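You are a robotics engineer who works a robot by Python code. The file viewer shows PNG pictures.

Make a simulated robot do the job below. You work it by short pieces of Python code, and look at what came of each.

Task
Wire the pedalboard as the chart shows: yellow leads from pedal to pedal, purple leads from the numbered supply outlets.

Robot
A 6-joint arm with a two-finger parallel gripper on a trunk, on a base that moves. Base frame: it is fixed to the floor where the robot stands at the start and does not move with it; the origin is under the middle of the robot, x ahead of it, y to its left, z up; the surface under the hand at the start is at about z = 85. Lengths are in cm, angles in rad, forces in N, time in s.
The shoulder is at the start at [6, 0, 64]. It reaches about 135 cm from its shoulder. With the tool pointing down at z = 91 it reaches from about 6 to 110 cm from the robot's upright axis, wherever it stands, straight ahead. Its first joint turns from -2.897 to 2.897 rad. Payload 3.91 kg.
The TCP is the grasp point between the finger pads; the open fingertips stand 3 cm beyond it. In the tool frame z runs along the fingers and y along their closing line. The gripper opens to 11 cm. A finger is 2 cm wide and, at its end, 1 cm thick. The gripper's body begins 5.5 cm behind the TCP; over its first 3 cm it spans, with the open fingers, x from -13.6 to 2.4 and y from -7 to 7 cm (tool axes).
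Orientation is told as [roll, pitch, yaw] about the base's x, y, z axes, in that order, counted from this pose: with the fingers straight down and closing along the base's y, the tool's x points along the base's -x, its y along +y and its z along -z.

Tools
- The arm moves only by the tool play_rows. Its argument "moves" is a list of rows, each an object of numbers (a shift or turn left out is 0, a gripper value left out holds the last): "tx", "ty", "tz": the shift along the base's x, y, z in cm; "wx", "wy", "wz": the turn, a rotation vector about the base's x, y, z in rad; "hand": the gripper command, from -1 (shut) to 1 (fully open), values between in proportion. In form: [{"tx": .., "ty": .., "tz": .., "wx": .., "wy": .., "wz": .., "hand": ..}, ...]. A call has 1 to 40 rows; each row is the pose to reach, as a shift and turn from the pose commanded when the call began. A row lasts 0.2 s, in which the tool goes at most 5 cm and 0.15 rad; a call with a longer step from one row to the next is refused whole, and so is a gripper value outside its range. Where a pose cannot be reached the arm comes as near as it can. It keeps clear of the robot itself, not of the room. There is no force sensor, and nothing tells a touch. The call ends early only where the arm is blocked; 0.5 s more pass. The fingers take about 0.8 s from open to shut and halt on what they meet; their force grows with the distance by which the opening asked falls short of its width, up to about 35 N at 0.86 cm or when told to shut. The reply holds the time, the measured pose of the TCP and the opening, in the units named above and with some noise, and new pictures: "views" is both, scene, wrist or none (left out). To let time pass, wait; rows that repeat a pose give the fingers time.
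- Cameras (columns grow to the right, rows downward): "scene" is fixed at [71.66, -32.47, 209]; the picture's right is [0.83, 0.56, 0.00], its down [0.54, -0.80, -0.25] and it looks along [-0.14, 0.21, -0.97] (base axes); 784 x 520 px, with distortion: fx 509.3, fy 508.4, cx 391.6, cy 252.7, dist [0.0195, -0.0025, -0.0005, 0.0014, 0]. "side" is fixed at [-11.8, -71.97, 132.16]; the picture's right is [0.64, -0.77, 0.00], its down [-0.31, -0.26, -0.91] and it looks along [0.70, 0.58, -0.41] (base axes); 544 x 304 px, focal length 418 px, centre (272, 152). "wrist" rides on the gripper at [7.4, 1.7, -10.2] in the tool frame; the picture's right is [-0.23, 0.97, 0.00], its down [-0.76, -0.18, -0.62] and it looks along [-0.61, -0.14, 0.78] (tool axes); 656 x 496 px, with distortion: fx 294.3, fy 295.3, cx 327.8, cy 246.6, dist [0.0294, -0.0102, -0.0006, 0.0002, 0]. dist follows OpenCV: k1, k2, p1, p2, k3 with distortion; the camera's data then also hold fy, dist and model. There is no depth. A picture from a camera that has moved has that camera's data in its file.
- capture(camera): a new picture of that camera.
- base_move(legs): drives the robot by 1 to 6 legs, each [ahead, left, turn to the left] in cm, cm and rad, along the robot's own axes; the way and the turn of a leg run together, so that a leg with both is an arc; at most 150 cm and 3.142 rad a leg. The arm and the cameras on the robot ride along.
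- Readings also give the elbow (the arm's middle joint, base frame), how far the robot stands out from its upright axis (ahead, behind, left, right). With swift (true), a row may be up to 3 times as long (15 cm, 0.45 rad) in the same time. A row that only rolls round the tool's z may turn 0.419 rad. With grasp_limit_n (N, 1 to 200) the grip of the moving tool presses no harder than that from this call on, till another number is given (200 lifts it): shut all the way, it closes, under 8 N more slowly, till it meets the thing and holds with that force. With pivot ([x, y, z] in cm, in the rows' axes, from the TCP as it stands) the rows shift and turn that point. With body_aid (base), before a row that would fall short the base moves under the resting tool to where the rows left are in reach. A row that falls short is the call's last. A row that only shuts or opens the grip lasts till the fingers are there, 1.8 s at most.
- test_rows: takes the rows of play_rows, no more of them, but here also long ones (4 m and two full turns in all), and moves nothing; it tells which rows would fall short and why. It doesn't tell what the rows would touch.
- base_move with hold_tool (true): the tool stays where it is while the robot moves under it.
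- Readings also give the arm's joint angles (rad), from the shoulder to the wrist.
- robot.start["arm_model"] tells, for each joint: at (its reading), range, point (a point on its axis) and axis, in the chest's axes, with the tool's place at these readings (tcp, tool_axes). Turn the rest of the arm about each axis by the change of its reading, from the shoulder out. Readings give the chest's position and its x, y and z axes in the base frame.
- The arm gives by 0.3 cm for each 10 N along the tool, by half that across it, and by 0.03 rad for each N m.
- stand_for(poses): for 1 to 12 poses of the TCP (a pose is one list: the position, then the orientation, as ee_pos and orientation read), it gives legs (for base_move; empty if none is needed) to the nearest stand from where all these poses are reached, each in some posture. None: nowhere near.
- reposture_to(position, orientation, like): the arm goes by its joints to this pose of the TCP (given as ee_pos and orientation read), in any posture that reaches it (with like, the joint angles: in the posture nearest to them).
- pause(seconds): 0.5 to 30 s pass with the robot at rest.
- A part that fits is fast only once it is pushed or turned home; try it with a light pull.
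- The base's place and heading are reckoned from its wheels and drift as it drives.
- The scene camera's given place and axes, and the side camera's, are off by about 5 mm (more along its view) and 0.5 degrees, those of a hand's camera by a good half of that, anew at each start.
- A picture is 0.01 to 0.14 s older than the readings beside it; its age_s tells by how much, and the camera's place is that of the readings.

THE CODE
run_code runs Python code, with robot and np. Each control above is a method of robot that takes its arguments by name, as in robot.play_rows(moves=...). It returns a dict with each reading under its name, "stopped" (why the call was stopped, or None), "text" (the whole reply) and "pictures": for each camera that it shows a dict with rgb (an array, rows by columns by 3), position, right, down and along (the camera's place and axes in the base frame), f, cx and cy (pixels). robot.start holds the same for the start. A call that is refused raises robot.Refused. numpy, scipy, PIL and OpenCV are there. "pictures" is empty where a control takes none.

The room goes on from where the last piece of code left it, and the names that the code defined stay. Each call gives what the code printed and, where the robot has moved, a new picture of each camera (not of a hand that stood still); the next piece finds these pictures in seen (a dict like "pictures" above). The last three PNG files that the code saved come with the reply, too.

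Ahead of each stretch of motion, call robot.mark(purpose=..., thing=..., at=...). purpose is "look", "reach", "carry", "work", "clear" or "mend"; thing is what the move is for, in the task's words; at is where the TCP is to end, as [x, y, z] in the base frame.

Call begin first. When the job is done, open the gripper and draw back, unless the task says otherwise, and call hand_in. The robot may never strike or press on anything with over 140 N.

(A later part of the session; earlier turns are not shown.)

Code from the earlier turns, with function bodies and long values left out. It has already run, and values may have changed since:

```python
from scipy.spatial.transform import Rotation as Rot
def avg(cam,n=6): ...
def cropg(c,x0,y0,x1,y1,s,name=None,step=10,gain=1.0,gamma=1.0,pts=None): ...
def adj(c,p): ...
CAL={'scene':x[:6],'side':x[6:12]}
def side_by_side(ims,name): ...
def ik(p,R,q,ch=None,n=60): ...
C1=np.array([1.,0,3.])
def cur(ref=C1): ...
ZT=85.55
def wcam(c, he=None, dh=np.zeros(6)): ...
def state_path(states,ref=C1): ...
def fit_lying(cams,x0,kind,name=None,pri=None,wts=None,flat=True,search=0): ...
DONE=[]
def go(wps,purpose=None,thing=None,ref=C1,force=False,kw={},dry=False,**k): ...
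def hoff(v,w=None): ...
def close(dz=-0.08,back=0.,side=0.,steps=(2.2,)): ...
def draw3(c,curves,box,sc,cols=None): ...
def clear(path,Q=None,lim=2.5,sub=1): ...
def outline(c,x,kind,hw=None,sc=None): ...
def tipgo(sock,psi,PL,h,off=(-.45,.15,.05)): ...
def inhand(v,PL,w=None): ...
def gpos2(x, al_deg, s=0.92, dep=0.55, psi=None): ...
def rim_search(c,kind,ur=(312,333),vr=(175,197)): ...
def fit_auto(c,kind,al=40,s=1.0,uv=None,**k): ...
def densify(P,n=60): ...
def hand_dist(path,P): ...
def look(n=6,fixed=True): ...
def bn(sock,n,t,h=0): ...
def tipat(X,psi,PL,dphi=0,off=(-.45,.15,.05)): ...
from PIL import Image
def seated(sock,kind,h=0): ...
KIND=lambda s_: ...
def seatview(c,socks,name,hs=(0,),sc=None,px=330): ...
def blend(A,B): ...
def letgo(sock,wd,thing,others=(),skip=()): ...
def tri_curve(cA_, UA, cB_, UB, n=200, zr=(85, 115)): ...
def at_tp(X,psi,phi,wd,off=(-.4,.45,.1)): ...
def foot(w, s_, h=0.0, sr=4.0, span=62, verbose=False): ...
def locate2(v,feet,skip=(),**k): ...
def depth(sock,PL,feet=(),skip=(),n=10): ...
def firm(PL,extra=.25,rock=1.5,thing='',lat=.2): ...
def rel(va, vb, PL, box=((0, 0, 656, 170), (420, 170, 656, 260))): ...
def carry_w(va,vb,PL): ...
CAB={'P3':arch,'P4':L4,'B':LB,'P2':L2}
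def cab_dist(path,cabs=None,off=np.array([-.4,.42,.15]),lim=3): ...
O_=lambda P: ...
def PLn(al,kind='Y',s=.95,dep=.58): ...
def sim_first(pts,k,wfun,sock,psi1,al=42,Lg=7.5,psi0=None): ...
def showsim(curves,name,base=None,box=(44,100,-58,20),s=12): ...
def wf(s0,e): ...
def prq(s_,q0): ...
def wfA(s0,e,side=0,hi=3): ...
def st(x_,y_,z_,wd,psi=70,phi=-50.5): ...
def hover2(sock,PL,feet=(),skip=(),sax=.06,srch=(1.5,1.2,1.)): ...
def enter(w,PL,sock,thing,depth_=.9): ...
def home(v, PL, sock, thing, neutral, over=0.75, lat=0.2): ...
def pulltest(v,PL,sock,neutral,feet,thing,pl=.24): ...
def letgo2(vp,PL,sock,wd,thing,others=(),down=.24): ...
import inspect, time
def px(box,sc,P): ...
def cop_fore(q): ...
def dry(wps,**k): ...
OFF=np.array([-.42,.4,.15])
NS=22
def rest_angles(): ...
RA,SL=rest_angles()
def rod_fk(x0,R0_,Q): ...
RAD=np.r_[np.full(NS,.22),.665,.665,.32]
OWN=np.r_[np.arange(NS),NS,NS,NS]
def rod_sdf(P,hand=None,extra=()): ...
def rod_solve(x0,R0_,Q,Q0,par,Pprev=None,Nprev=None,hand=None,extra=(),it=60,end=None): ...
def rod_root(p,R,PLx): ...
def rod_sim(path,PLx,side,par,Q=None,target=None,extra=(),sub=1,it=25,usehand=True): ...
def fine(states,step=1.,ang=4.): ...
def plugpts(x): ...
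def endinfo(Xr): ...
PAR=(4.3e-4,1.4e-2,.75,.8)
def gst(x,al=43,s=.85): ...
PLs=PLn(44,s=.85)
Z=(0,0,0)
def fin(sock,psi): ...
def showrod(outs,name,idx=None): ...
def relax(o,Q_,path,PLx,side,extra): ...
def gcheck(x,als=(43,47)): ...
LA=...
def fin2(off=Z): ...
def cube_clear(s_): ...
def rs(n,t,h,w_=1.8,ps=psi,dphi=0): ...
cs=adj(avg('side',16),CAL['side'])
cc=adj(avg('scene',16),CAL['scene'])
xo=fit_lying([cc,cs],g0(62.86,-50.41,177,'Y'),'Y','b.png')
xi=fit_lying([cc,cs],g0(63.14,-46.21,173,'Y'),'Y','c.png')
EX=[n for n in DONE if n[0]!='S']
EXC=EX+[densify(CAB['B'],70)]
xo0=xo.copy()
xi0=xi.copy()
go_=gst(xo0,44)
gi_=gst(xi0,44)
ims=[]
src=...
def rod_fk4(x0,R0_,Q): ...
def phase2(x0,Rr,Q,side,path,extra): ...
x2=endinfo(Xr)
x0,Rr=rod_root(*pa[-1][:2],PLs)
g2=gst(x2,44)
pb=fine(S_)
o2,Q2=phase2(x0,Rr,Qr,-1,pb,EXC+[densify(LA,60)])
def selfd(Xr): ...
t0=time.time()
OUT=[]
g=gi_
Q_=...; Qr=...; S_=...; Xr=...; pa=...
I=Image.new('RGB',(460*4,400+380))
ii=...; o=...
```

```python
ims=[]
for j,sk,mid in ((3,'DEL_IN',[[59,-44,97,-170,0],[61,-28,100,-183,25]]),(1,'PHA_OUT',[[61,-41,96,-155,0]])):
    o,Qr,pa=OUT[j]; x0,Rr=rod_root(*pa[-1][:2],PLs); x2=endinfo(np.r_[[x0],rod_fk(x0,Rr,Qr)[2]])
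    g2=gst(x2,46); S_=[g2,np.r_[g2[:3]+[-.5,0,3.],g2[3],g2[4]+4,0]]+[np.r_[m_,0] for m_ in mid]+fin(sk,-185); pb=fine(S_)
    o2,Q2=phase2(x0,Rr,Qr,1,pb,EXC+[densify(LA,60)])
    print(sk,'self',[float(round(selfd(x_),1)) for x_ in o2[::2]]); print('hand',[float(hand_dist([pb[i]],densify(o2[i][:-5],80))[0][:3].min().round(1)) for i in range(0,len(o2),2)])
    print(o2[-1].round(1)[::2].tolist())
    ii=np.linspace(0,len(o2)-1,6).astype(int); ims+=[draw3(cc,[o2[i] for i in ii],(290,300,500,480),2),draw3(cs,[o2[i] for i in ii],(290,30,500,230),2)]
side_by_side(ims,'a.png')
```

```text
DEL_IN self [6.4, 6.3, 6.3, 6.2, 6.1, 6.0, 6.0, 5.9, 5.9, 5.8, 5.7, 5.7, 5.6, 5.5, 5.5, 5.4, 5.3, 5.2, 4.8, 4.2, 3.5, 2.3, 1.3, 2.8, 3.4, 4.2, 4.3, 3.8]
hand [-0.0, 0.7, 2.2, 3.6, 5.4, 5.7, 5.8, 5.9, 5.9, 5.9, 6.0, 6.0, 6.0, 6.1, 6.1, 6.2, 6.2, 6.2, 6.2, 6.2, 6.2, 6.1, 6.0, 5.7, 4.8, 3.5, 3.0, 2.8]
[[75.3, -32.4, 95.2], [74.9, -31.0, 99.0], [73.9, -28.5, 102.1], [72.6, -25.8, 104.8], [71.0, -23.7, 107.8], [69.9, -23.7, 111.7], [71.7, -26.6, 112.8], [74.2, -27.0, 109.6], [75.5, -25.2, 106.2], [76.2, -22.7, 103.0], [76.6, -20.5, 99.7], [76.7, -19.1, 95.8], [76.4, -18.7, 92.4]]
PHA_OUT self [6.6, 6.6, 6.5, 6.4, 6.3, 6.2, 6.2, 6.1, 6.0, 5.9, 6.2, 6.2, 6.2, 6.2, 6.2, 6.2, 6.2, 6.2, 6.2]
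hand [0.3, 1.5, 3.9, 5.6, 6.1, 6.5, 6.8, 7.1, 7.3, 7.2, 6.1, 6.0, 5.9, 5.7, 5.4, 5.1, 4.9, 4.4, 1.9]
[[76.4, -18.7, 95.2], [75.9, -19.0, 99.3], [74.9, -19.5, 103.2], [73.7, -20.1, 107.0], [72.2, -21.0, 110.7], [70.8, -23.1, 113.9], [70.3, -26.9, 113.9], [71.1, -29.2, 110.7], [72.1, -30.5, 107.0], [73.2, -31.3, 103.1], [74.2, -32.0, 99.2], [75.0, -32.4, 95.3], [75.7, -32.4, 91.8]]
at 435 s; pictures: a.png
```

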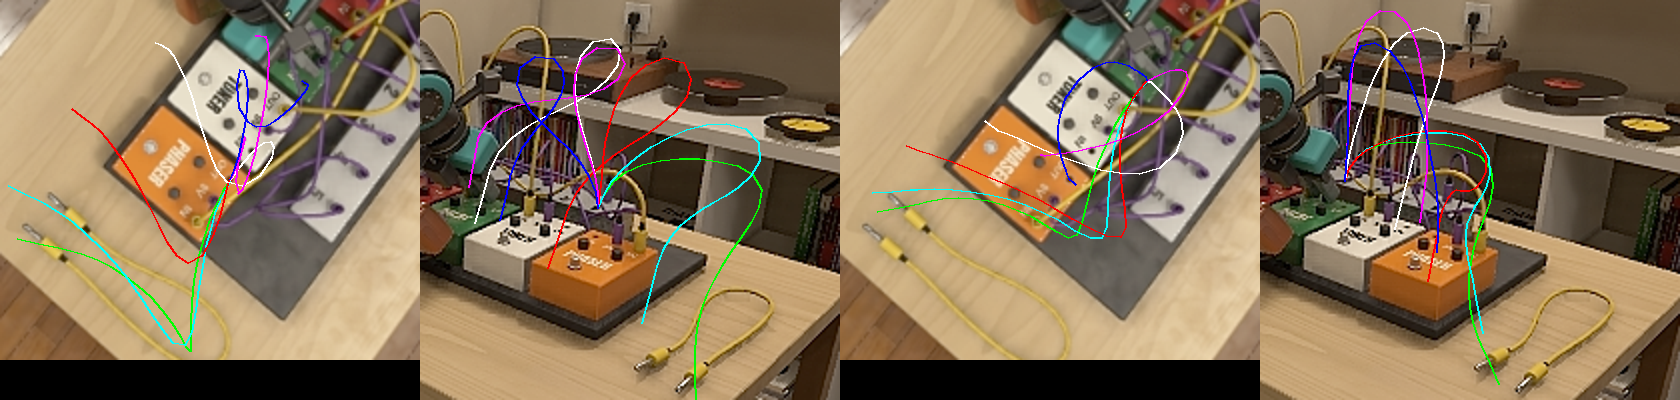

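```python
tg=gpos2(np.r_[xi[:4],4],52,s=.78,dep=.58); print(tg)
for ps,ph,dz in ((-186.8,-42,0),(-185,-42,0),(-185,-43,0),(-184,-43,0),(-185,-38,2.8),(-185,-40,1.4)):
    s_=np.r_[tg+[0,0,dz],ps,ph,2.6]; path=state_path([s_]); q,e=ik(path[0][0]-OFF,path[0][1],[.66,.45,1.43,-.39,1.9,2.58],n=300)
    print(ps,ph,dz,q.round(3),'cf %.2f'%cop_fore(q),{k_:v_[0] for k_,v_ in clear(path,[q],lim=2.).items()},cab_dist(path,off=0))
for ps,al in ((-185,50),(-185,53),(-185,55),(-190,53),(-181,53)):
    s_=tipgo('PHA_OUT',ps,PLn(al,s=.78),-2.95,off=Z); s_[5]=1.7; prq(s_,[.6,0,1.95,0.8,.6,2.2])
for ps,al in ((-185,45),(-180,45),(-190,45)):
    s_=tipgo('DEL_IN',ps,PLn(al,s=.8),-2.95,off=Z); s_[5]=1.7; prq(s_,[.5,0,1.95,0.5,.6,2.4])
```

```text
[ 63.627 -46.297  85.315]
-186.8 -42 0 [ 0.673  0.454  1.42  -0.385  1.895  2.577] cf 3.87 {'body-pedals': 0.5, 'body-knobs': 1.8, 'body-plugs': 1.5, 'finger-table': 0.1} {'B-body': (2.3, 0)}
-185 -42 0 [ 0.668  0.45   1.427 -0.4    1.883  2.553] cf 4.02 {'body-pedals': 0.3, 'body-knobs': 1.6, 'body-plugs': 1.2, 'finger-table': 0.1} {'B-body': (2.0, 0)}
-185 -43 0 [ 0.666  0.455  1.423 -0.409  1.897  2.553] cf 3.94 {'body-pedals': 0.3, 'body-knobs': 1.6, 'body-plugs': 1.2, 'finger-table': 0.1} {'B-body': (2.0, 0)}
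-184 -43 0 [ 0.663  0.453  1.427 -0.417  1.89   2.54 ] cf 4.02 {'body-pedals': 0.1, 'body-knobs': 1.5, 'body-plugs': 1.0, 'finger-table': 0.1} {'B-body': (1.9, 0)}
-185 -38 2.8 [ 0.677  0.418  1.405 -0.37   1.872  2.536] cf 4.13 {} {'B-body': (2.4, 0)}
-185 -40 1.4 [ 0.672  0.433  1.417 -0.385  1.877  2.545] cf 4.08 {'body-pedals': 1.5, 'body-knobs': 1.7, 'body-plugs': 1.5, 'finger-table': 1.5} {'B-body': (2.0, 0)}
[  75.9  -32.4   93.6 -185.    50.     1.7] q [ 0.67 -0.02  1.96  0.86  0.6   1.98] marg 0.60 err 0.0 {'copper-pedals': 1.4, 'finger-pedals': 0.4, 'finger-knobs': 0.7, 'finger-plugs': 0.3} {}
[  75.9  -32.4   93.6 -185.    53.     1.7] q [ 0.68 -0.03  1.99  0.97  0.57  1.87] marg 0.58 err 0.0 {'body-knobs': 1.8, 'copper-table': 1.8, 'copper-pedals': 1.3, 'finger-pedals': 0.3, 'finger-knobs': 0.6, 'finger-plugs': 0.3} {}
[  75.9  -32.4   93.6 -185.    55.     1.7] q [ 0.68 -0.03  2.    1.05  0.56  1.79] marg 0.56 err 0.0 {'body-knobs': 1.5, 'copper-table': 1.3, 'copper-board': 1.7, 'copper-pedals': 1.2, 'finger-pedals': 0.3, 'finger-knobs': 0.5, 'finger-plugs': 0.3} {}
[  75.9  -32.5   93.6 -190.    53.     1.7] q [ 0.65 -0.04  2.    0.91  0.49  1.99] marg 0.56 err 0.0 {'copper-table': 1.8, 'copper-board': 1.9, 'copper-pedals': 0.9, 'finger-pedals': 0.3, 'finger-knobs': 0.6, 'finger-plugs': 0.3} {}
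[  75.9  -32.4   93.6 -181.    53.     1.7] q [ 0.7  -0.02  1.98  1.    0.64  1.79] marg 0.59 err 0.0 {'body-knobs': 1.6, 'copper-table': 1.8, 'copper-board': 2.0, 'copper-pedals': 1.0, 'finger-pedals': 0.3, 'finger-knobs': 0.7, 'finger-plugs': 0.3} {}
[  77.   -18.7   93.5 -185.    45.     1.7] q [ 0.43 -0.12  2.03  0.5   0.53  2.45] marg 0.54 err 0.0 {'copper-pedals': 1.7, 'finger-pedals': 0.5, 'finger-knobs': 0.9, 'finger-plugs': 0.3} {'P2-fing': (1.1, 0), 'P5-body': (-0.5, 0), 'P5-fing': (0.1, 0), 'A-fing': (1.9, 0)}
[  77.   -18.7   93.5 -180.    45.     1.7] q [ 0.46 -0.11  2.02  0.61  0.59  2.28] marg 0.54 err 0.0 {'copper-pedals': 1.4, 'finger-pedals': 0.5, 'finger-knobs': 0.9, 'finger-plugs': 0.3} {'P2-fing': (1.3, 0), 'P5-body': (-0.4, 0), 'P5-fing': (0.1, 0), 'A-fing': (1.8, 0)}
[  77.   -18.8   93.5 -190.    45.     1.7] q [ 0.4  -0.13  2.04  0.36  0.49  2.66] marg 0.35 err 0.0 {'copper-pedals': 1.3, 'finger-pedals': 0.5, 'finger-knobs': 1.0, 'finger-plugs': 0.3} {'P2-fing': (0.9, 0), 'P5-body': (-0.5, 0), 'P5-fing': (0.0, 0)}
at 435 s; pictures: none, as the robot has not moved
```

```python
w0=cur()[5]; gI=tg-OFF
W=[rs(-3.,0,1.45,w_=w0),rs(-8.3,0.3,2.1,w_=1.7),
   np.r_[63.5,-25,98,-185,25,2.2],
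   np.r_[61.5,-39,98.5,-186,-8,2.8],
   np.r_[62.3,-46.2,93,-186,-29,2.8],
   np.r_[gI+[-.5,-.1,2.8],-186,-37.5,2.8]]
path=dry(W,wmax=.14)
print(np.array([s for p,R,s in path]).round(1))
```

```text
rows 15 ikerr 0.01 margin [2.145 1.196 0.466 2.447 0.14  0.42 ] qend [ 0.685  0.412  1.412 -0.36   1.867  2.547]
{'finger-pedals': (1.0, 0), 'finger-knobs': (0.4, 1), 'finger-plugs': (-0.1, 0)}
cop-fore 4.1 {'B-body': (2.9, 14), 'P2-fing': (1.5, 0), 'P5-body': (0.9, 0), 'P5-fing': (-0.9, 0)}
[[  76.3  -16.1   94.  -184.5   42.     1.5]
 [  73.3  -16.    94.9 -184.5   42.     1.5]
 [  69.4  -15.9   95.3 -184.5   42.     1.7]
 [  66.5  -18.1   96.4 -184.6   38.1    1.9]
 [  64.7  -21.5   97.4 -184.8   31.9    2. ]
 [  63.5  -25.1   98.  -185.    24.7    2.2]
 [  62.7  -28.8   98.2 -185.3   16.8    2.4]
 [  62.1  -32.2   98.4 -185.6    8.9    2.6]
 [  61.7  -35.5   98.5 -185.9    1.     2.7]
 [  61.5  -38.6   98.5 -186.    -6.9    2.8]
 [  61.6  -41.7   97.7 -186.   -14.8    2.8]
 [  61.9  -44.7   95.4 -186.   -22.7    2.8]
 [  62.4  -46.4   92.3 -186.   -30.6    2.8]
 [  63.2  -46.7   89.4 -186.   -35.5    2.8]
 [  63.5  -46.8   88.  -186.   -37.5    2.8]]
at 435 s; pictures: none, as the robot has not moved
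```

```python
thing='inner plug of the yellow lead for PHASER OUT'
r=go(W,'reach',thing,wmax=.14,amax=1.3); print('short' in r['text'])
v=look(10); w=wcam(v['wrist']); print('hoff',hoff(v,w))
cs=adj(avg('side',16),CAL['side'])
x=fit_lying([w,cs],xi,'Y','a.png')
seatview(cs,['REV_9V','REV_IN','FUZ_OUT','FUZ_9V','FUZ_IN','DEL_OUT','DEL_9V','TUN_OUT'],'b.png')
cropg(cs,240,10,460,230,5,'c.png',gamma=.75,step=10)
```

```text
rows 16 ikerr 0.00 margin [2.146 1.193 0.474 2.454 0.14  0.42 ] qend [ 0.685  0.412  1.412 -0.36   1.867  2.547]
{'finger-pedals': (0.8, 0), 'finger-knobs': (0.3, 1), 'finger-plugs': (-0.2, 0)}
t 438.7 ee-cmd [-0.561  0.109  0.136] dR [ 0.001 -0.002 -0.007] grip 2.76 q [ 0.689  0.391  1.433 -0.358  1.862  2.548]
False
view 196 camTCP-cmd [-0.477  0.118  0.276] dR [ 0.003 -0.001 -0.003]
hoff [-0.474  0.13   0.276]
plug [ 63.009 -46.445  85.959 172.448   2.639]
at 439 s; pictures: scene, wrist, side, a.png, b.png, c.png
```

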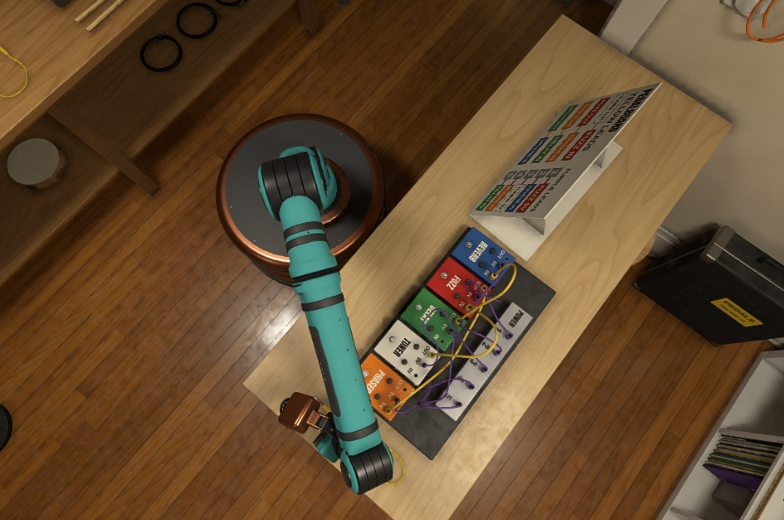

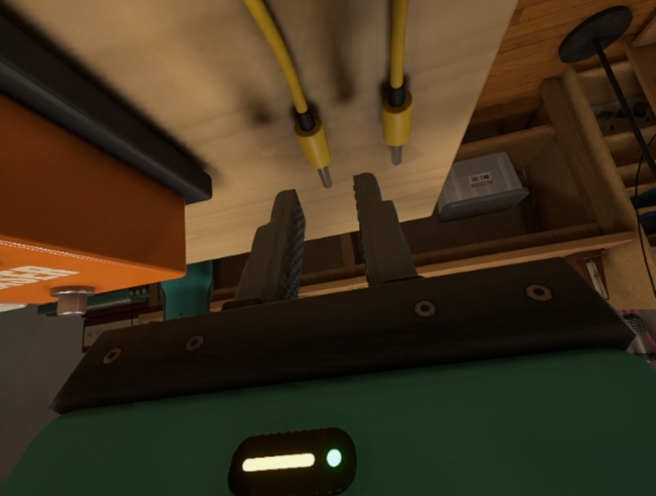

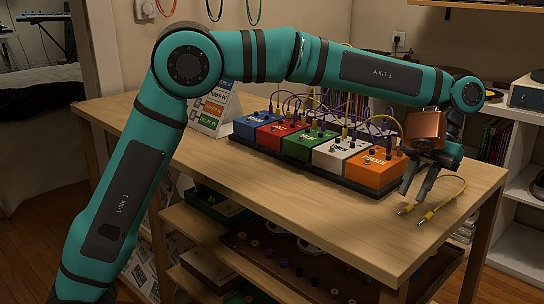

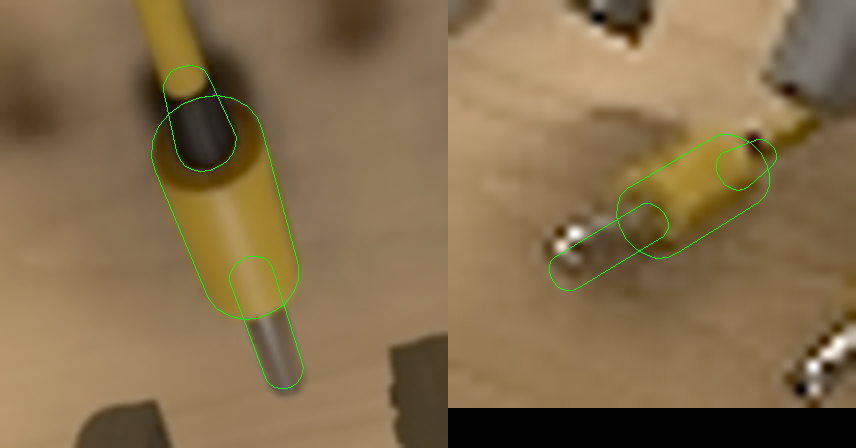

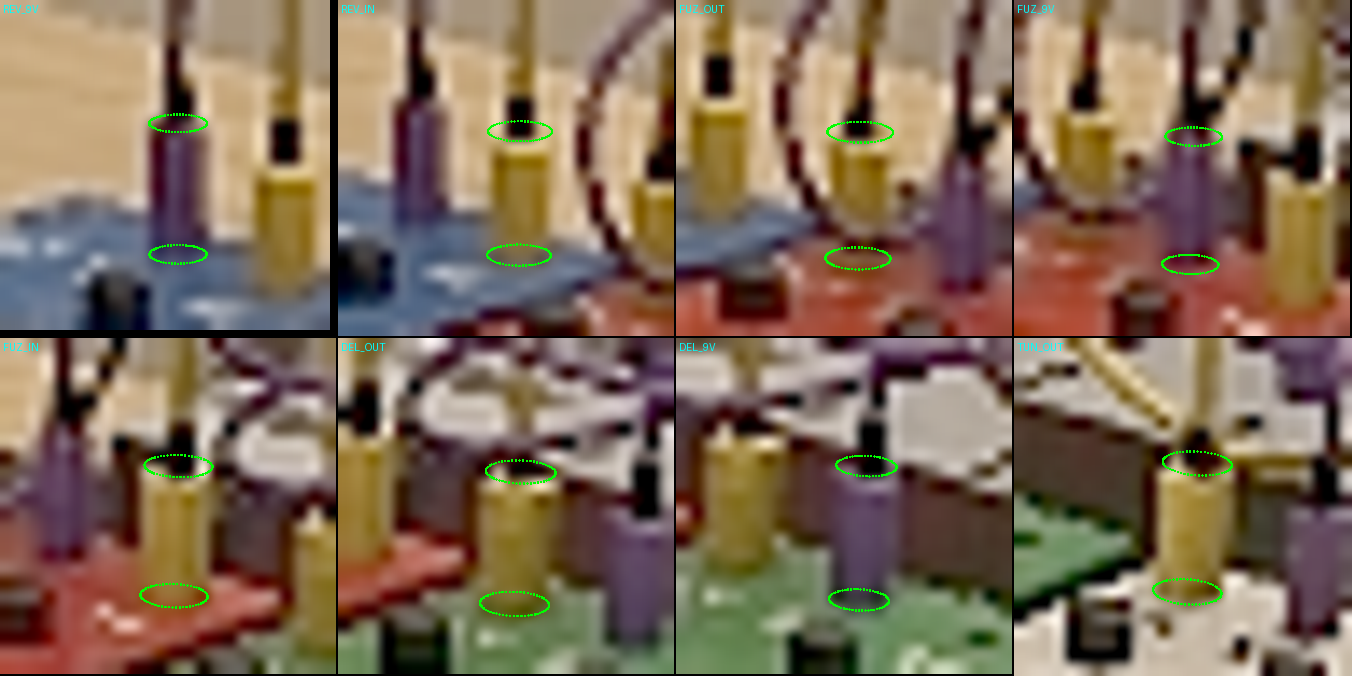

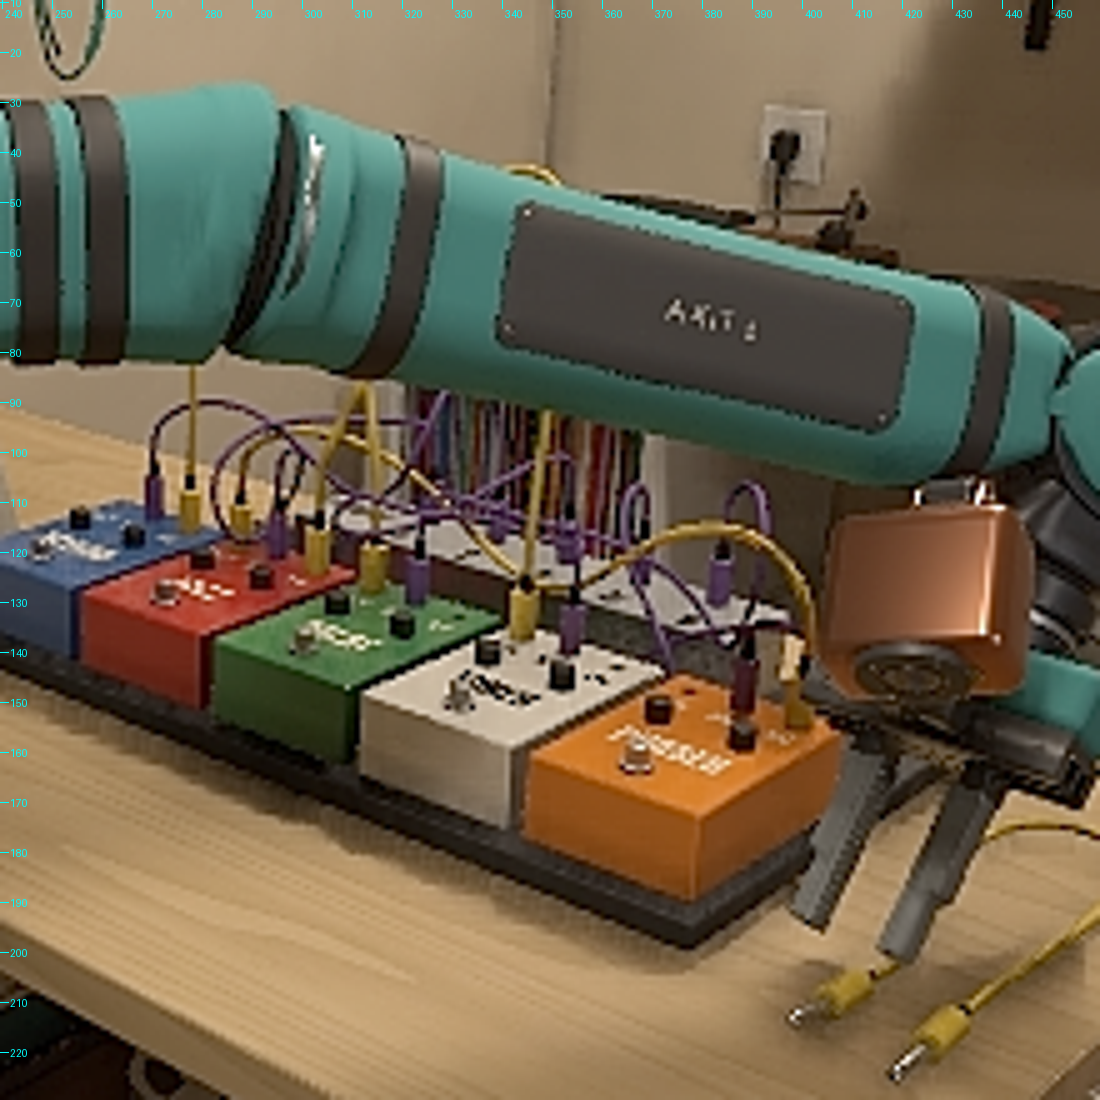

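```python
x[4]=4.; x[2]=85.95
tg=gpos2(x,52,s=.78,dep=.6); print(tg)
c=cur(); e=c.copy(); e[:3]+=tg-(w['hand'][0]+w['hand'][1]@C1); e[4]=-42
path=dry([e],vmax=2.)
r=go([e],'reach',thing,vmax=2.); print('short' in r['text'])
v=look(8); w=wcam(v['wrist']); p,R=w['hand']; print('corner',p+R@C1)
xe=x.copy(); xe[:3]+=p+R@C1-tg
side_by_side([outline(w,xe,'Y',hw=38,sc=6),cropg(v['wrist'],220,100,440,290,3,gamma=.6,step=20),cropg(v['side'],380,140,470,230,6,gamma=.7,step=0)],'a.png')
```

```text
[ 63.531 -46.514  85.315]
rows 3 ikerr 0.01 margin [2.181 1.608 1.139 2.471 0.12  0.434] qend [ 0.67   0.451  1.427 -0.391  1.888  2.568]
{'body-pedals': (0.7, 2), 'body-knobs': (2.0, 2), 'body-plugs': (1.7, 2), 'finger-table': (-0.2, 2)}
cop-fore 3.9 {'B-body': (2.1, 1)}
rows 3 ikerr 0.01 margin [2.181 1.608 1.139 2.471 0.12  0.434] qend [ 0.67   0.451  1.427 -0.391  1.888  2.568]
{'body-pedals': (0.7, 2), 'body-knobs': (2.0, 2), 'body-plugs': (1.7, 2), 'finger-table': (-0.2, 2)}
t 439.9 ee-cmd [-0.398  0.229  0.032] dR [-0.001 -0.001 -0.002] grip 2.76 q [ 0.674  0.431  1.449 -0.391  1.881  2.569]
False
view 197 camTCP-cmd [-0.518  0.216  0.266] dR [ 0.002  0.001 -0.005]
corner [ 63.486 -46.417  85.306]
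at 440 s; pictures: scene, wrist, side, a.png
```

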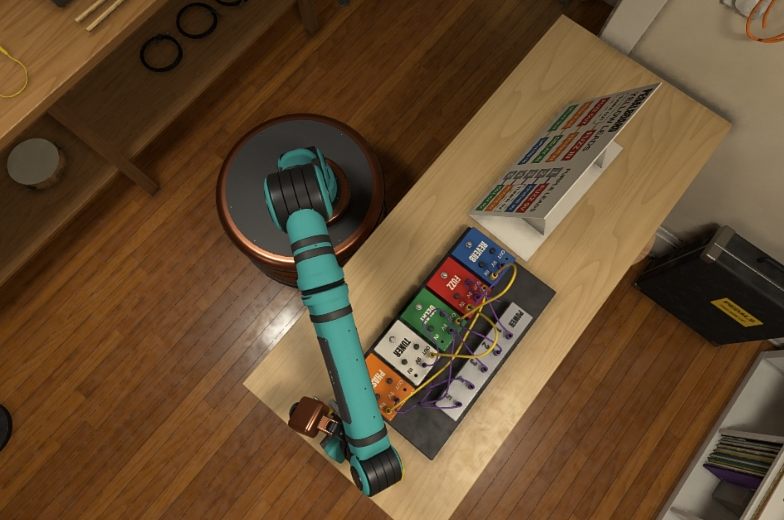

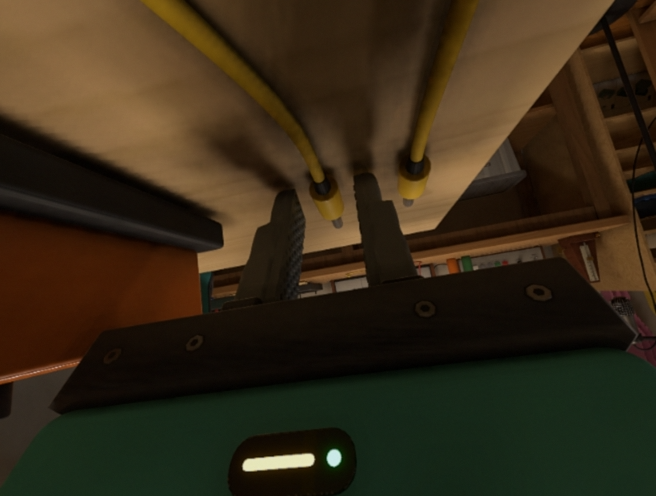

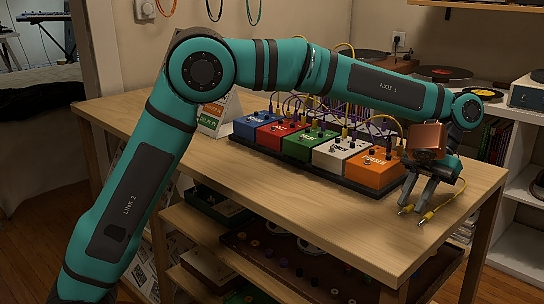

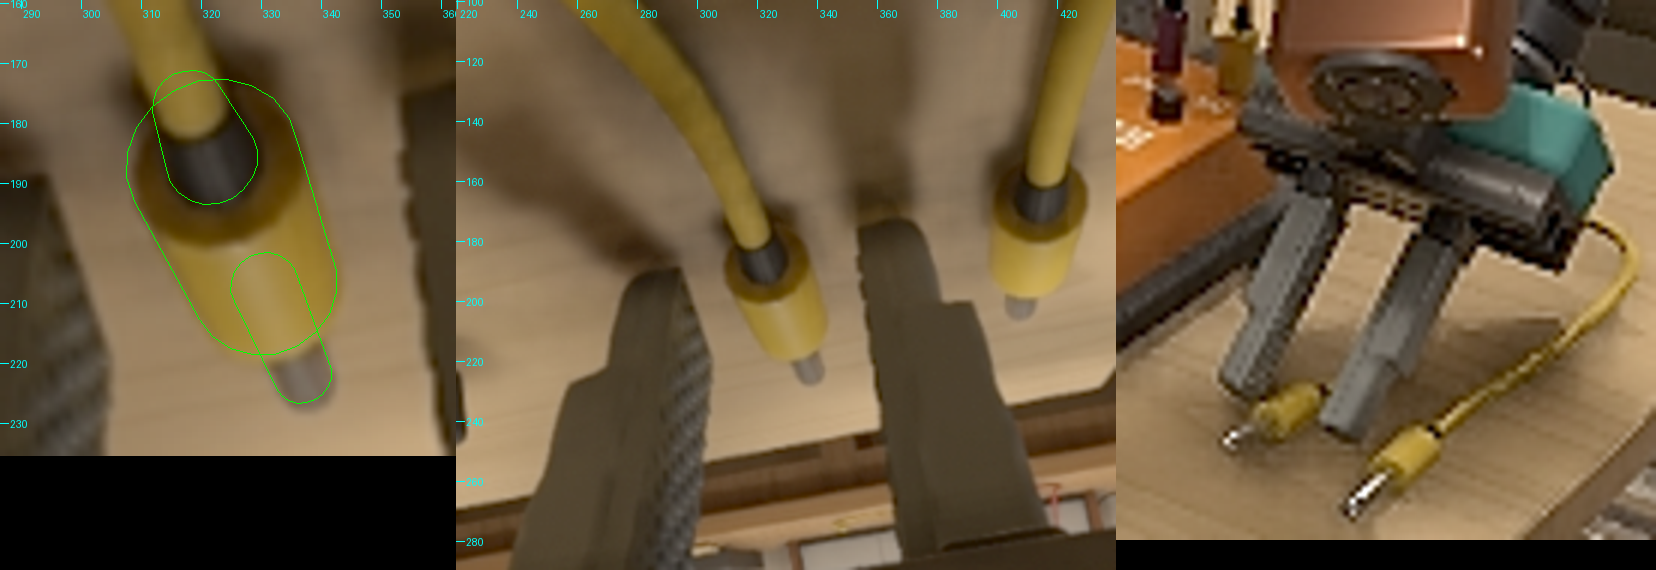

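```python
close(dz=-0.04,back=0.,side=0.04,steps=(2.1,))
v=look(12); uv=rim_search(v['wrist'],'Y',(317,327)); print(uv)
PL=fit_auto(v['wrist'],'Y',al=52,s=.8,uv=uv,sax=.08)
w=wcam(v['wrist']); print({k:PL[k] for k in ('E','a','tip','tilt','al')})
side_by_side([cropg(v['wrist'],295,160,360,235,6,gamma=.55,step=10),PL['im'],outline(v['side'],inhand(v,PL,w),'Y')],'a.png')
```

```text
t 440.9 ee-cmd [-0.304  0.359 -0.088] dR [ 0.002  0.005 -0.004] grip 1.21 q [ 0.672  0.435  1.445 -0.391  1.885  2.569]
view 198 camTCP-cmd [-0.485  0.234  0.129] dR [ 0.003  0.006 -0.006]
[323.  190.5]
E [1.139 0.041 1.909] axial 0.02 tilt -0.1 ytilt 0.3 tip [-3.309  0.068  5.393] {'tip': (10, 0.05), 'front': (15, 0.29), 'rear': (46, 0.28), 'base': (23, 0.18)}
start [323.  190.5] corner ahead of rear face 0.78, axis above corner 0.77
{'E': array([1.139, 0.041, 1.909]), 'a': array([-0.787,  0.005,  0.617]), 'tip': array([-3.309,  0.068,  5.393]), 'tilt': np.float64(-0.06975602094516783), 'al': 52}
at 441 s; pictures: scene, wrist, side, a.png
```

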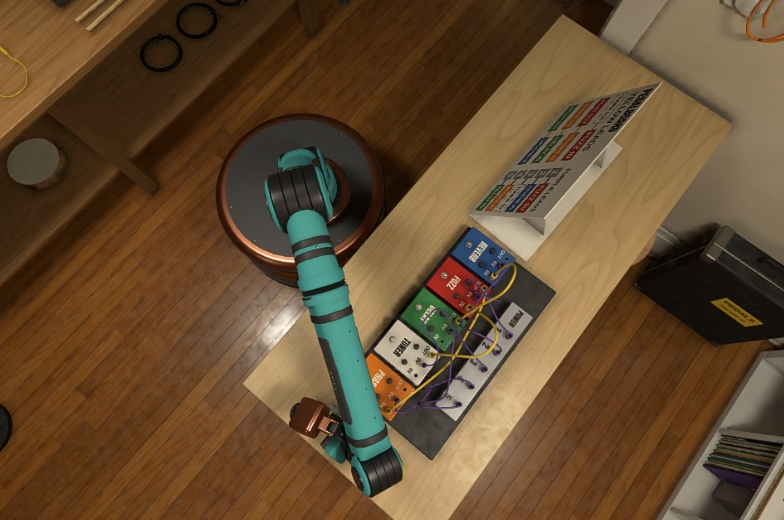

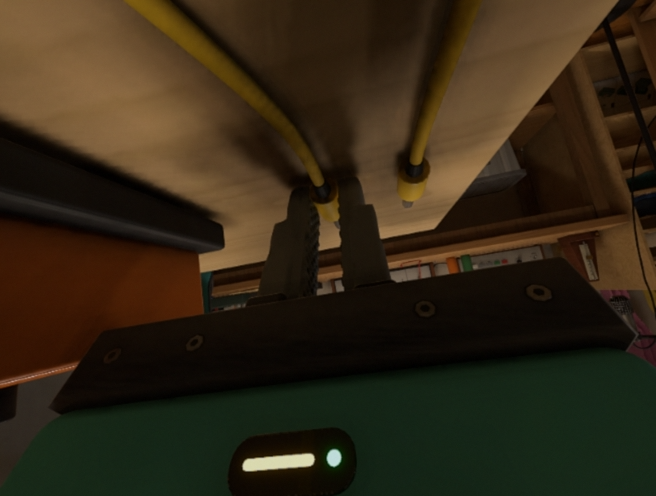

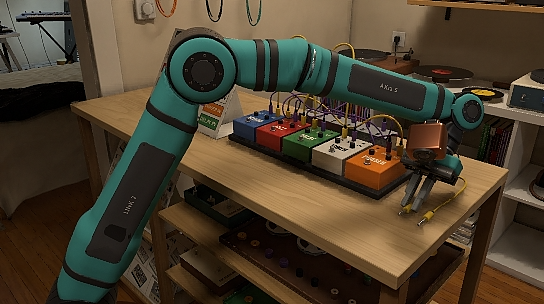

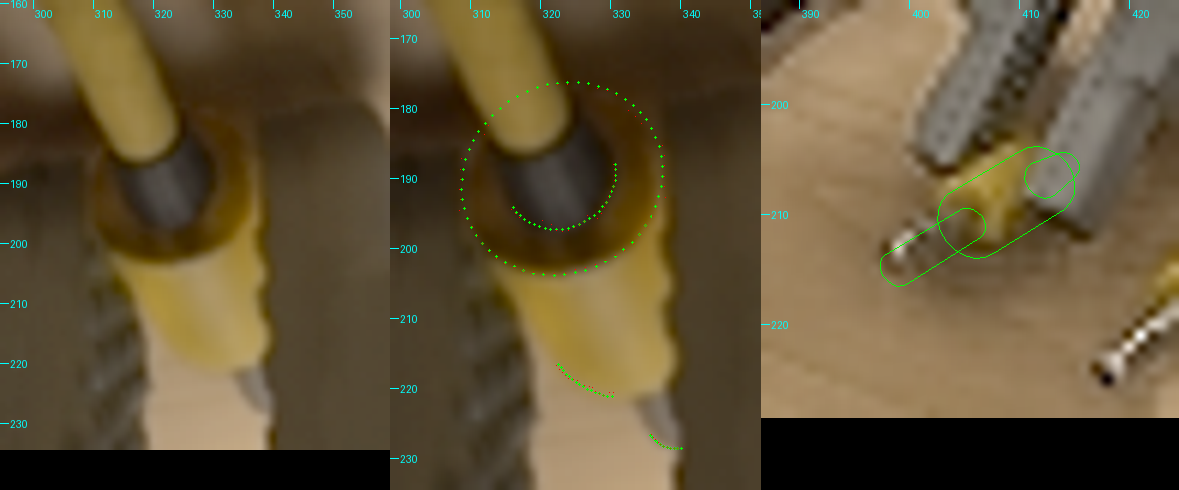

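```python
sock='PHA_OUT'; psi=-185; offt=np.array([-.42,.45,.2]); c=cur()
W=[np.r_[c[:3]+[-.4,0,3.2],-186,-36,0],
   np.r_[61.5,-43.5,95,-186,-8,0],
   tipat(bn(sock,-9,1.2,4.3),psi,PL,-14,off=offt),
   tipat(bn(sock,-3.5,0.1,2.1),psi,PL,-1.5,off=offt),
   tipat(bn(sock,0,0,.65),psi,PL,0,off=offt)]
path=dry(W,vmax=3.)
for p,R,s in path: print((p+R@PL['tip']+offt).round(1), s[3:5].round(0))
S_=[np.r_[s_[:3]+OFF,s_[3:]] for s_ in [c]+W+[tipat(bn(sock,0,0,-2.95),psi,PL,0,off=offt)]]; pa=fine(S_)
o,Q_=rod_sim(pa,PL,1,PAR,target=plugpts(xo0),extra=EXC,it=15); Xr,Qr=relax(o,Q_,pa,PL,1,EXC); print([endinfo(x_) for x_ in o[::5]],endinfo(Xr)); gcheck(endinfo(Xr),(44,))
```

```text
rows 16 ikerr 0.01 margin [2.094 1.369 0.633 2.007 0.129 0.441] qend [ 0.673 -0.031  1.92   0.856  0.621  1.996]
{'body-pedals': (1.1, 0), 'body-knobs': (2.1, 0), 'body-plugs': (1.8, 0), 'finger-table': (0.9, 0), 'finger-plugs': (0.3, 15), 'copper-pedals': (2.0, 15), 'copper-knobs': (2.3, 15)}
cop-fore 4.0 {'B-body': (2.1, 0), 'B-fing': (1.9, 15)}
[ 58.7 -45.8  87.3] [-186.  -40.]
[ 58.3 -45.8  89. ] [-186.  -36.]
[ 57.6 -45.4  90.8] [-186.  -28.]
[ 56.9 -44.5  92. ] [-186.  -21.]
[ 56.5 -43.5  92.9] [-186.  -14.]
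[ 56.6 -42.4  93.6] [-186.   -6.]
[ 57.2 -40.9  94.2] [-186.    1.]
[ 58.4 -39.1  94.8] [-186.    9.]
[ 60.  -37.1  95.4] [-185.   16.]
[ 61.9 -35.3  95.8] [-185.   23.]
[ 64.1 -33.8  96. ] [-185.   31.]
[ 66.3 -32.9  95.9] [-185.   38.]
[ 69.1 -32.4  95. ] [-185.   46.]
[ 72.  -32.2  93.7] [-185.   51.]
[ 74.2 -32.3  92.7] [-185.   52.]
[ 75.3 -32.4  92.3] [-185.   52.]
[array([ 62.9, -50.4,  85.9, 176.1,   0.4]), array([ 62.8, -50.4,  85.9, 172.3,   0.3]), array([  62.4,  -50.5,   85.9, -167.2,   -0.2]), array([  62.2,  -50.3,   86. , -152. ,   -5.7]), array([  62.1,  -50.1,   86. , -147.9,   -7.5]), array([  62.2,  -50.2,   86.4, -149.2,  -13.6]), array([  62.4,  -50.5,   86.6, -155.1,  -15.2]), array([  62.6,  -50.5,   86.4, -157.7,  -12.8])] [  62.5  -50.3   86.6 -155.4  -15.6]
  al 44 [  63.1  -50.    86.2 -155.4  -30.4    3. ] q [ 0.69  0.33  1.54 -0.47  1.53  2.1 ] cf 5.9 {'finger-table': 1.0}
at 441 s; pictures: none, as the robot has not moved
```

```python
thing='yellow lead PHASER OUT to DELAY IN'
r=go(W,'carry',thing,vmax=3.); print('short' in r['text'])
FEET=['PHA_IN','TUN_9V','TUN_OUT','DEL_9V']
v,w,P2=hover2(sock,PL,FEET)
cropg(v['side'],300,50,500,240,5,'b.png',gamma=.8,step=0)
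```

```text
rows 16 ikerr 0.01 margin [2.094 1.369 0.633 2.007 0.129 0.441] qend [ 0.673 -0.031  1.92   0.856  0.621  1.996]
{'body-pedals': (1.1, 0), 'body-knobs': (2.1, 0), 'body-plugs': (1.8, 0), 'finger-table': (0.9, 0), 'finger-plugs': (0.3, 15), 'copper-pedals': (2.0, 15), 'copper-knobs': (2.3, 15)}
t 444.6 ee-cmd [-0.444  0.202  0.11 ] dR [ 0.002 -0.001 -0.   ] grip 1.2 q [ 0.677 -0.045  1.929  0.857  0.627  1.997]
False
view 199 camTCP-cmd [-0.553  0.013  0.189] dR [ 0.003 -0.     0.   ]
PHA_IN offset [1.7 1. ] n 44 inl 31
TUN_9V offset [1.09 0.24] n 45 inl 45
TUN_OUT offset [0.94 0.3 ] n 45 inl 40
DEL_9V offset [ 0.68 -0.14] n 45 inl 40
dh [ 0.126  0.307  0.187 -0.    -0.     0.003] {'DEL_IN': [0.7, 0.0], 'PHA_IN': [-0.0, -0.1], 'TUN_9V': [-0.1, 0.1], 'TUN_OUT': [-0.0, -0.1], 'DEL_9V': [-0.1, 0.0]}
E [1.132 0.027 1.932] axial 0.02 tilt 0.1 ytilt 0.2 tip [-3.323  0.05   5.406] {'tip': (11, 0.09), 'front': (16, 0.3), 'rear': (53, 0.21), 'base': (27, 0.11)}
start [322.826 189.638] corner ahead of rear face 0.76, axis above corner 0.76
tip-socket [-0.005 -0.108  0.826] axis [-0.    -0.002 -1.   ] hand-cmd at tip [-0.425  0.342  0.376]
tip-socket [-0.002 -0.09   0.807] axis [-0.002 -0.002 -1.   ] hand-cmd at tip [-0.425  0.342  0.376]
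at 445 s; pictures: scene, wrist, side, a.png, b.png
```

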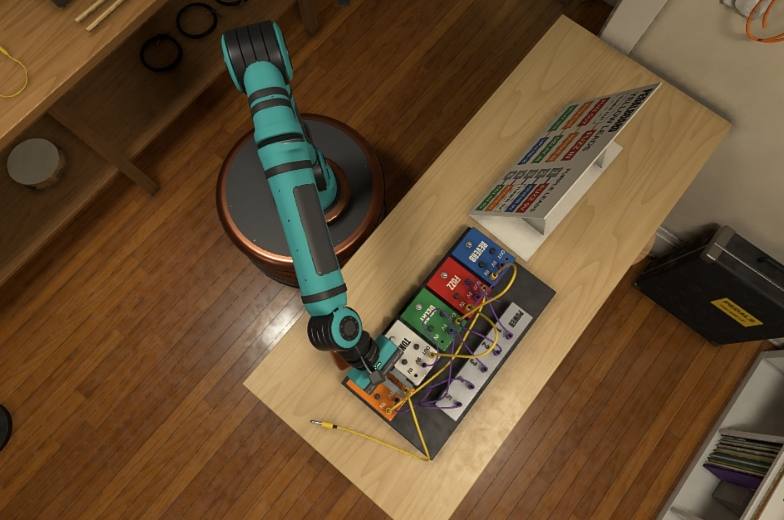

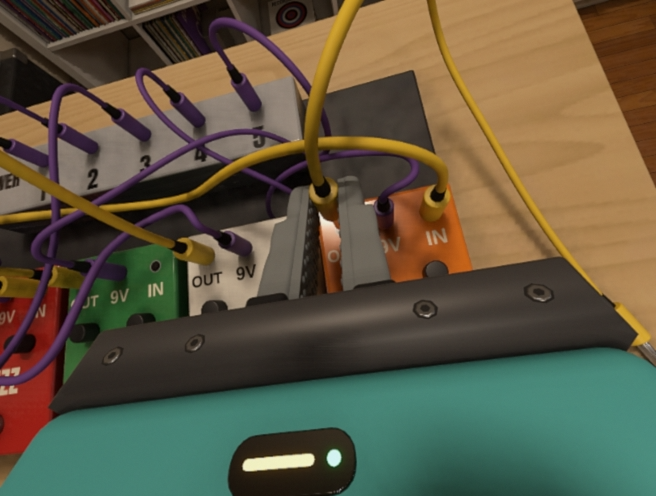

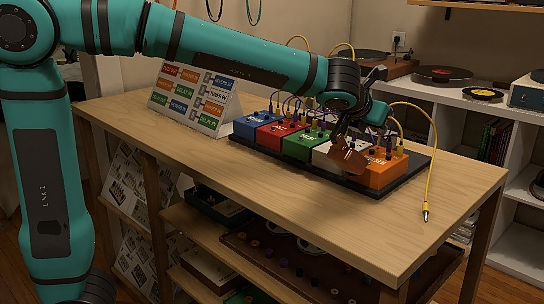

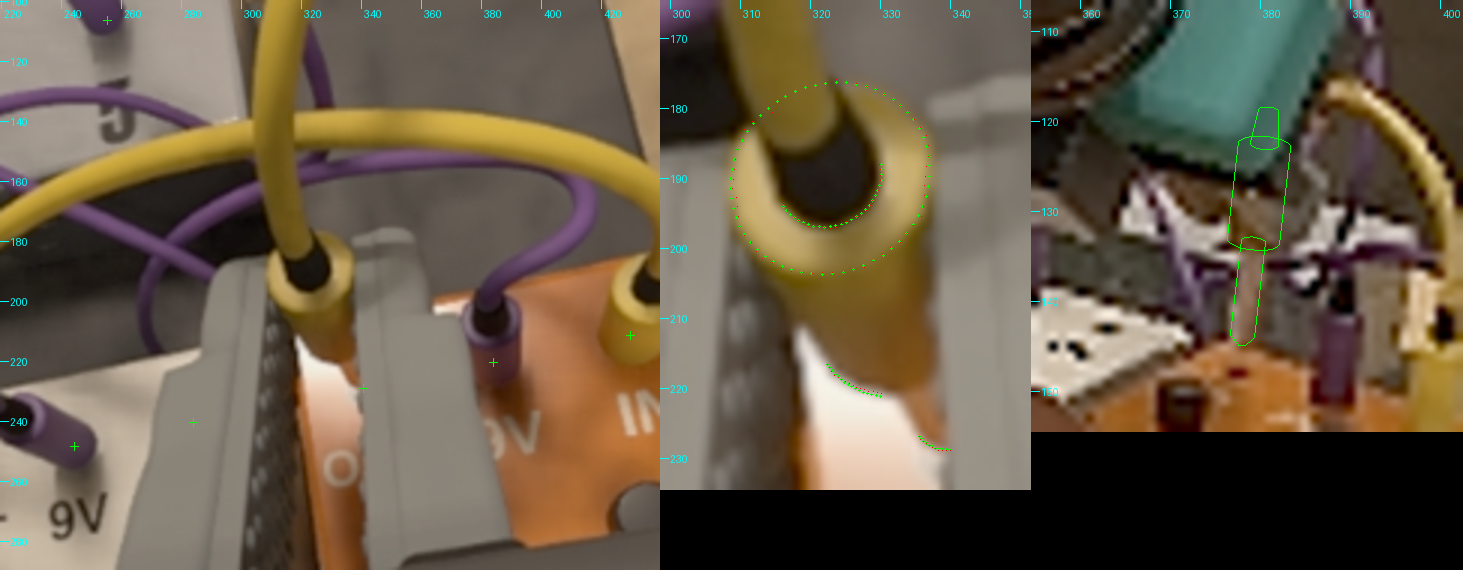

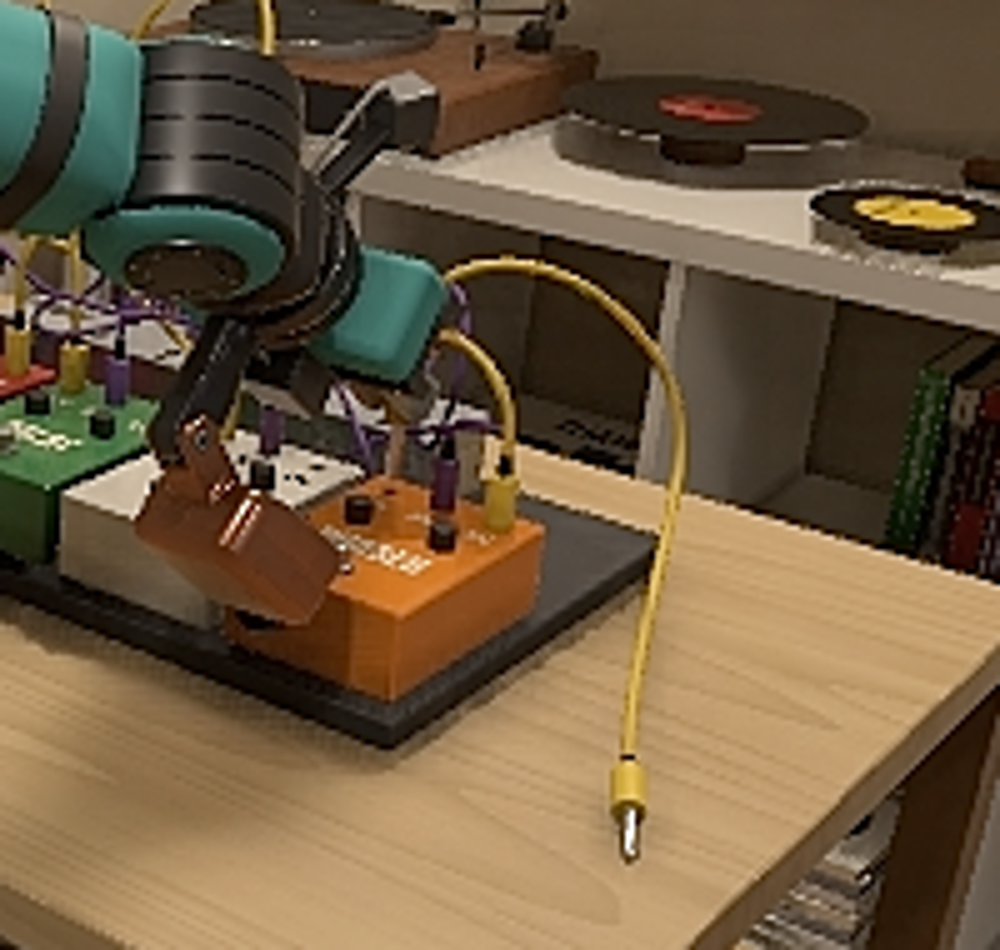

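```python
PL=blend(P2,PL); neutral=enter(w,PL,sock,thing); print('neutral',neutral)
v=depth(sock,PL,FEET)
if abs(v['hc'][2]-neutral[2])<.3 and np.hypot(*v['face'][:2])<.2:
    neutral[2]=(neutral[2]+v['hc'][2])/2
    home(v,PL,sock,thing,neutral); v=depth(sock,PL,FEET)
side_by_side([cropg(v['wrist'],220,100,440,290,3,gamma=.7,step=20),v['P']['im'],outline(v['side'],inhand(v,PL,v['w']),'Y')],'a.png')
```

```text
t 445.7 ee-cmd [-0.451  0.072  0.109] dR [0.    0.002 0.001] grip 1.2 q [ 0.675 -0.04   1.955  0.887  0.602  1.957]
neutral [-0.425  0.342  0.376]
view 200 camTCP-cmd [-0.536  0.028  0.214] dR [-0.001  0.003 -0.001]
n 5 face [-0.02 -0.05  2.06] refit rear 4.72 axis [ 0.012 -0.   ] low 2.41 hand-cmd [-0.45  0.28  0.38]
{'copper-pedals': (1.0, 0), 'finger-pedals': (0.2, 0), 'finger-knobs': (0.7, 0), 'finger-plugs': (0.6, 0)}
t 447.2 ee-cmd [-0.691  0.066  0.903] dR [-0.006 -0.014 -0.005] grip 1.2 q [ 0.675 -0.031  1.99   0.965  0.567  1.871]
view 201 camTCP-cmd [-0.743  0.115  1.015] dR [-0.003 -0.016 -0.005]
n 6 face [-0.06 -0.05  0.13] refit rear 2.78 axis [0.012 0.01 ] low 0.48 hand-cmd [-0.64  0.29  1.26]
at 447 s; pictures: scene, wrist, side, a.png
```

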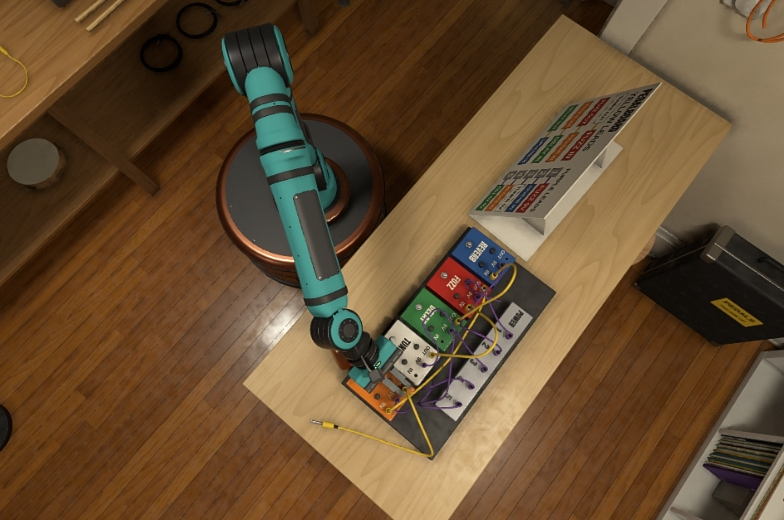

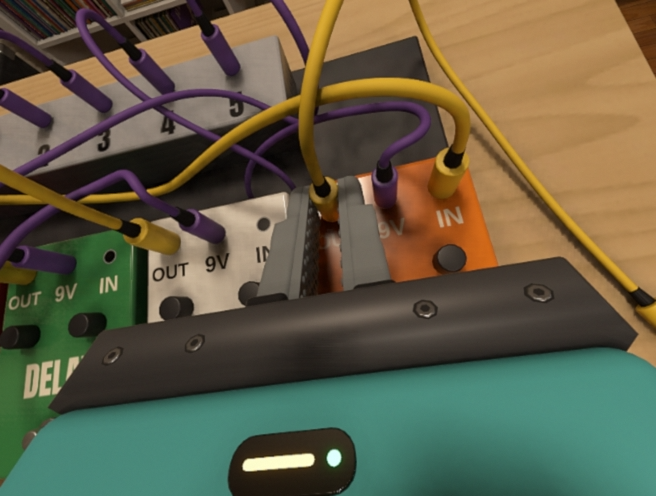

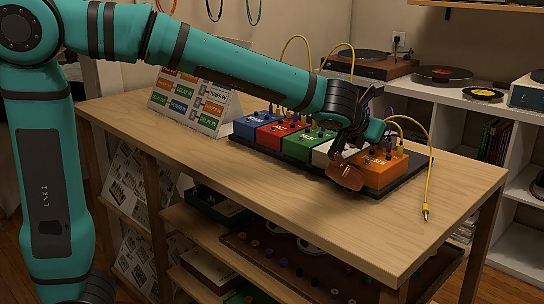

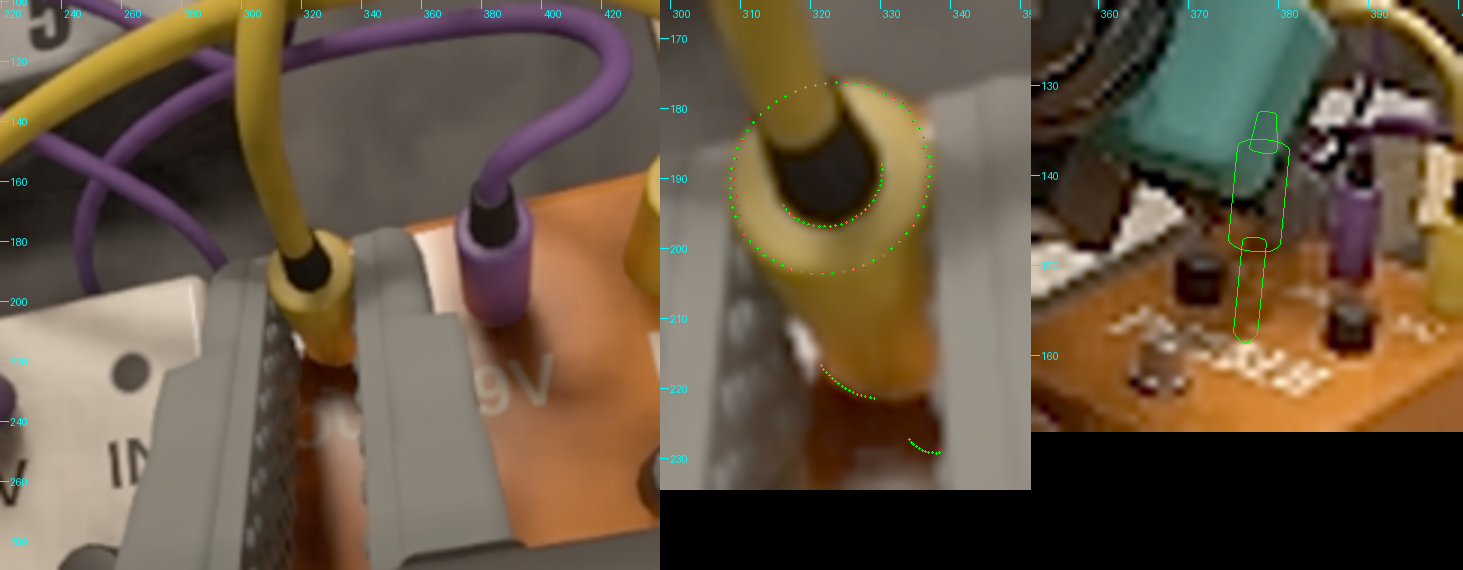

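```python
v,rise=pulltest(v,PL,sock,neutral,FEET,thing)
if rise<.05:
    vp=v; v,w=letgo2(v,PL,sock,1.7,thing,['PHA_9V','PHA_IN','TUN_9V'])
    cs=adj(avg('side',16),CAL['side']); cc=adj(avg('scene',16),CAL['scene'])
    side_by_side([cropg(cc,295,370,455,480,5,gamma=.75,step=10),cropg(cs,370,100,460,230,5,gamma=.75,step=10)],'b.png')
```

```text
t 447.8 ee-cmd [-0.446 -0.012 -0.008] dR [-0.003 -0.001 -0.003] grip 1.2 q [ 0.675 -0.033  1.984  0.934  0.576  1.901]
view 202 camTCP-cmd [-0.623  0.02  -0.065] dR [-0.001  0.001 -0.002]
n 6 face [-0.06 -0.05  0.14] refit rear 2.80 axis [0.002 0.015] low 0.49 hand-cmd [-0.44  0.27  0.15]
moved [ 0.014 -0.006  0.   ] turned [0.007 0.019 0.002] pts 33 med err 0.13
pull 0.23 rise 0.000
t 448.5 ee-cmd [-0.505  0.188  0.152] dR [ 0.004  0.005 -0.003] grip 1.73 q [ 0.674 -0.033  1.983  0.922  0.579  1.92 ]
view 203 camTCP-cmd [-0.454  0.353  0.173] dR [ 0.004  0.004 -0.003]
moved [-0.008  0.187 -0.052] turned [ 0.007  0.004 -0.001] pts 39 med err 0.14
at 449 s; pictures: scene, wrist, side, a.png, b.png
```

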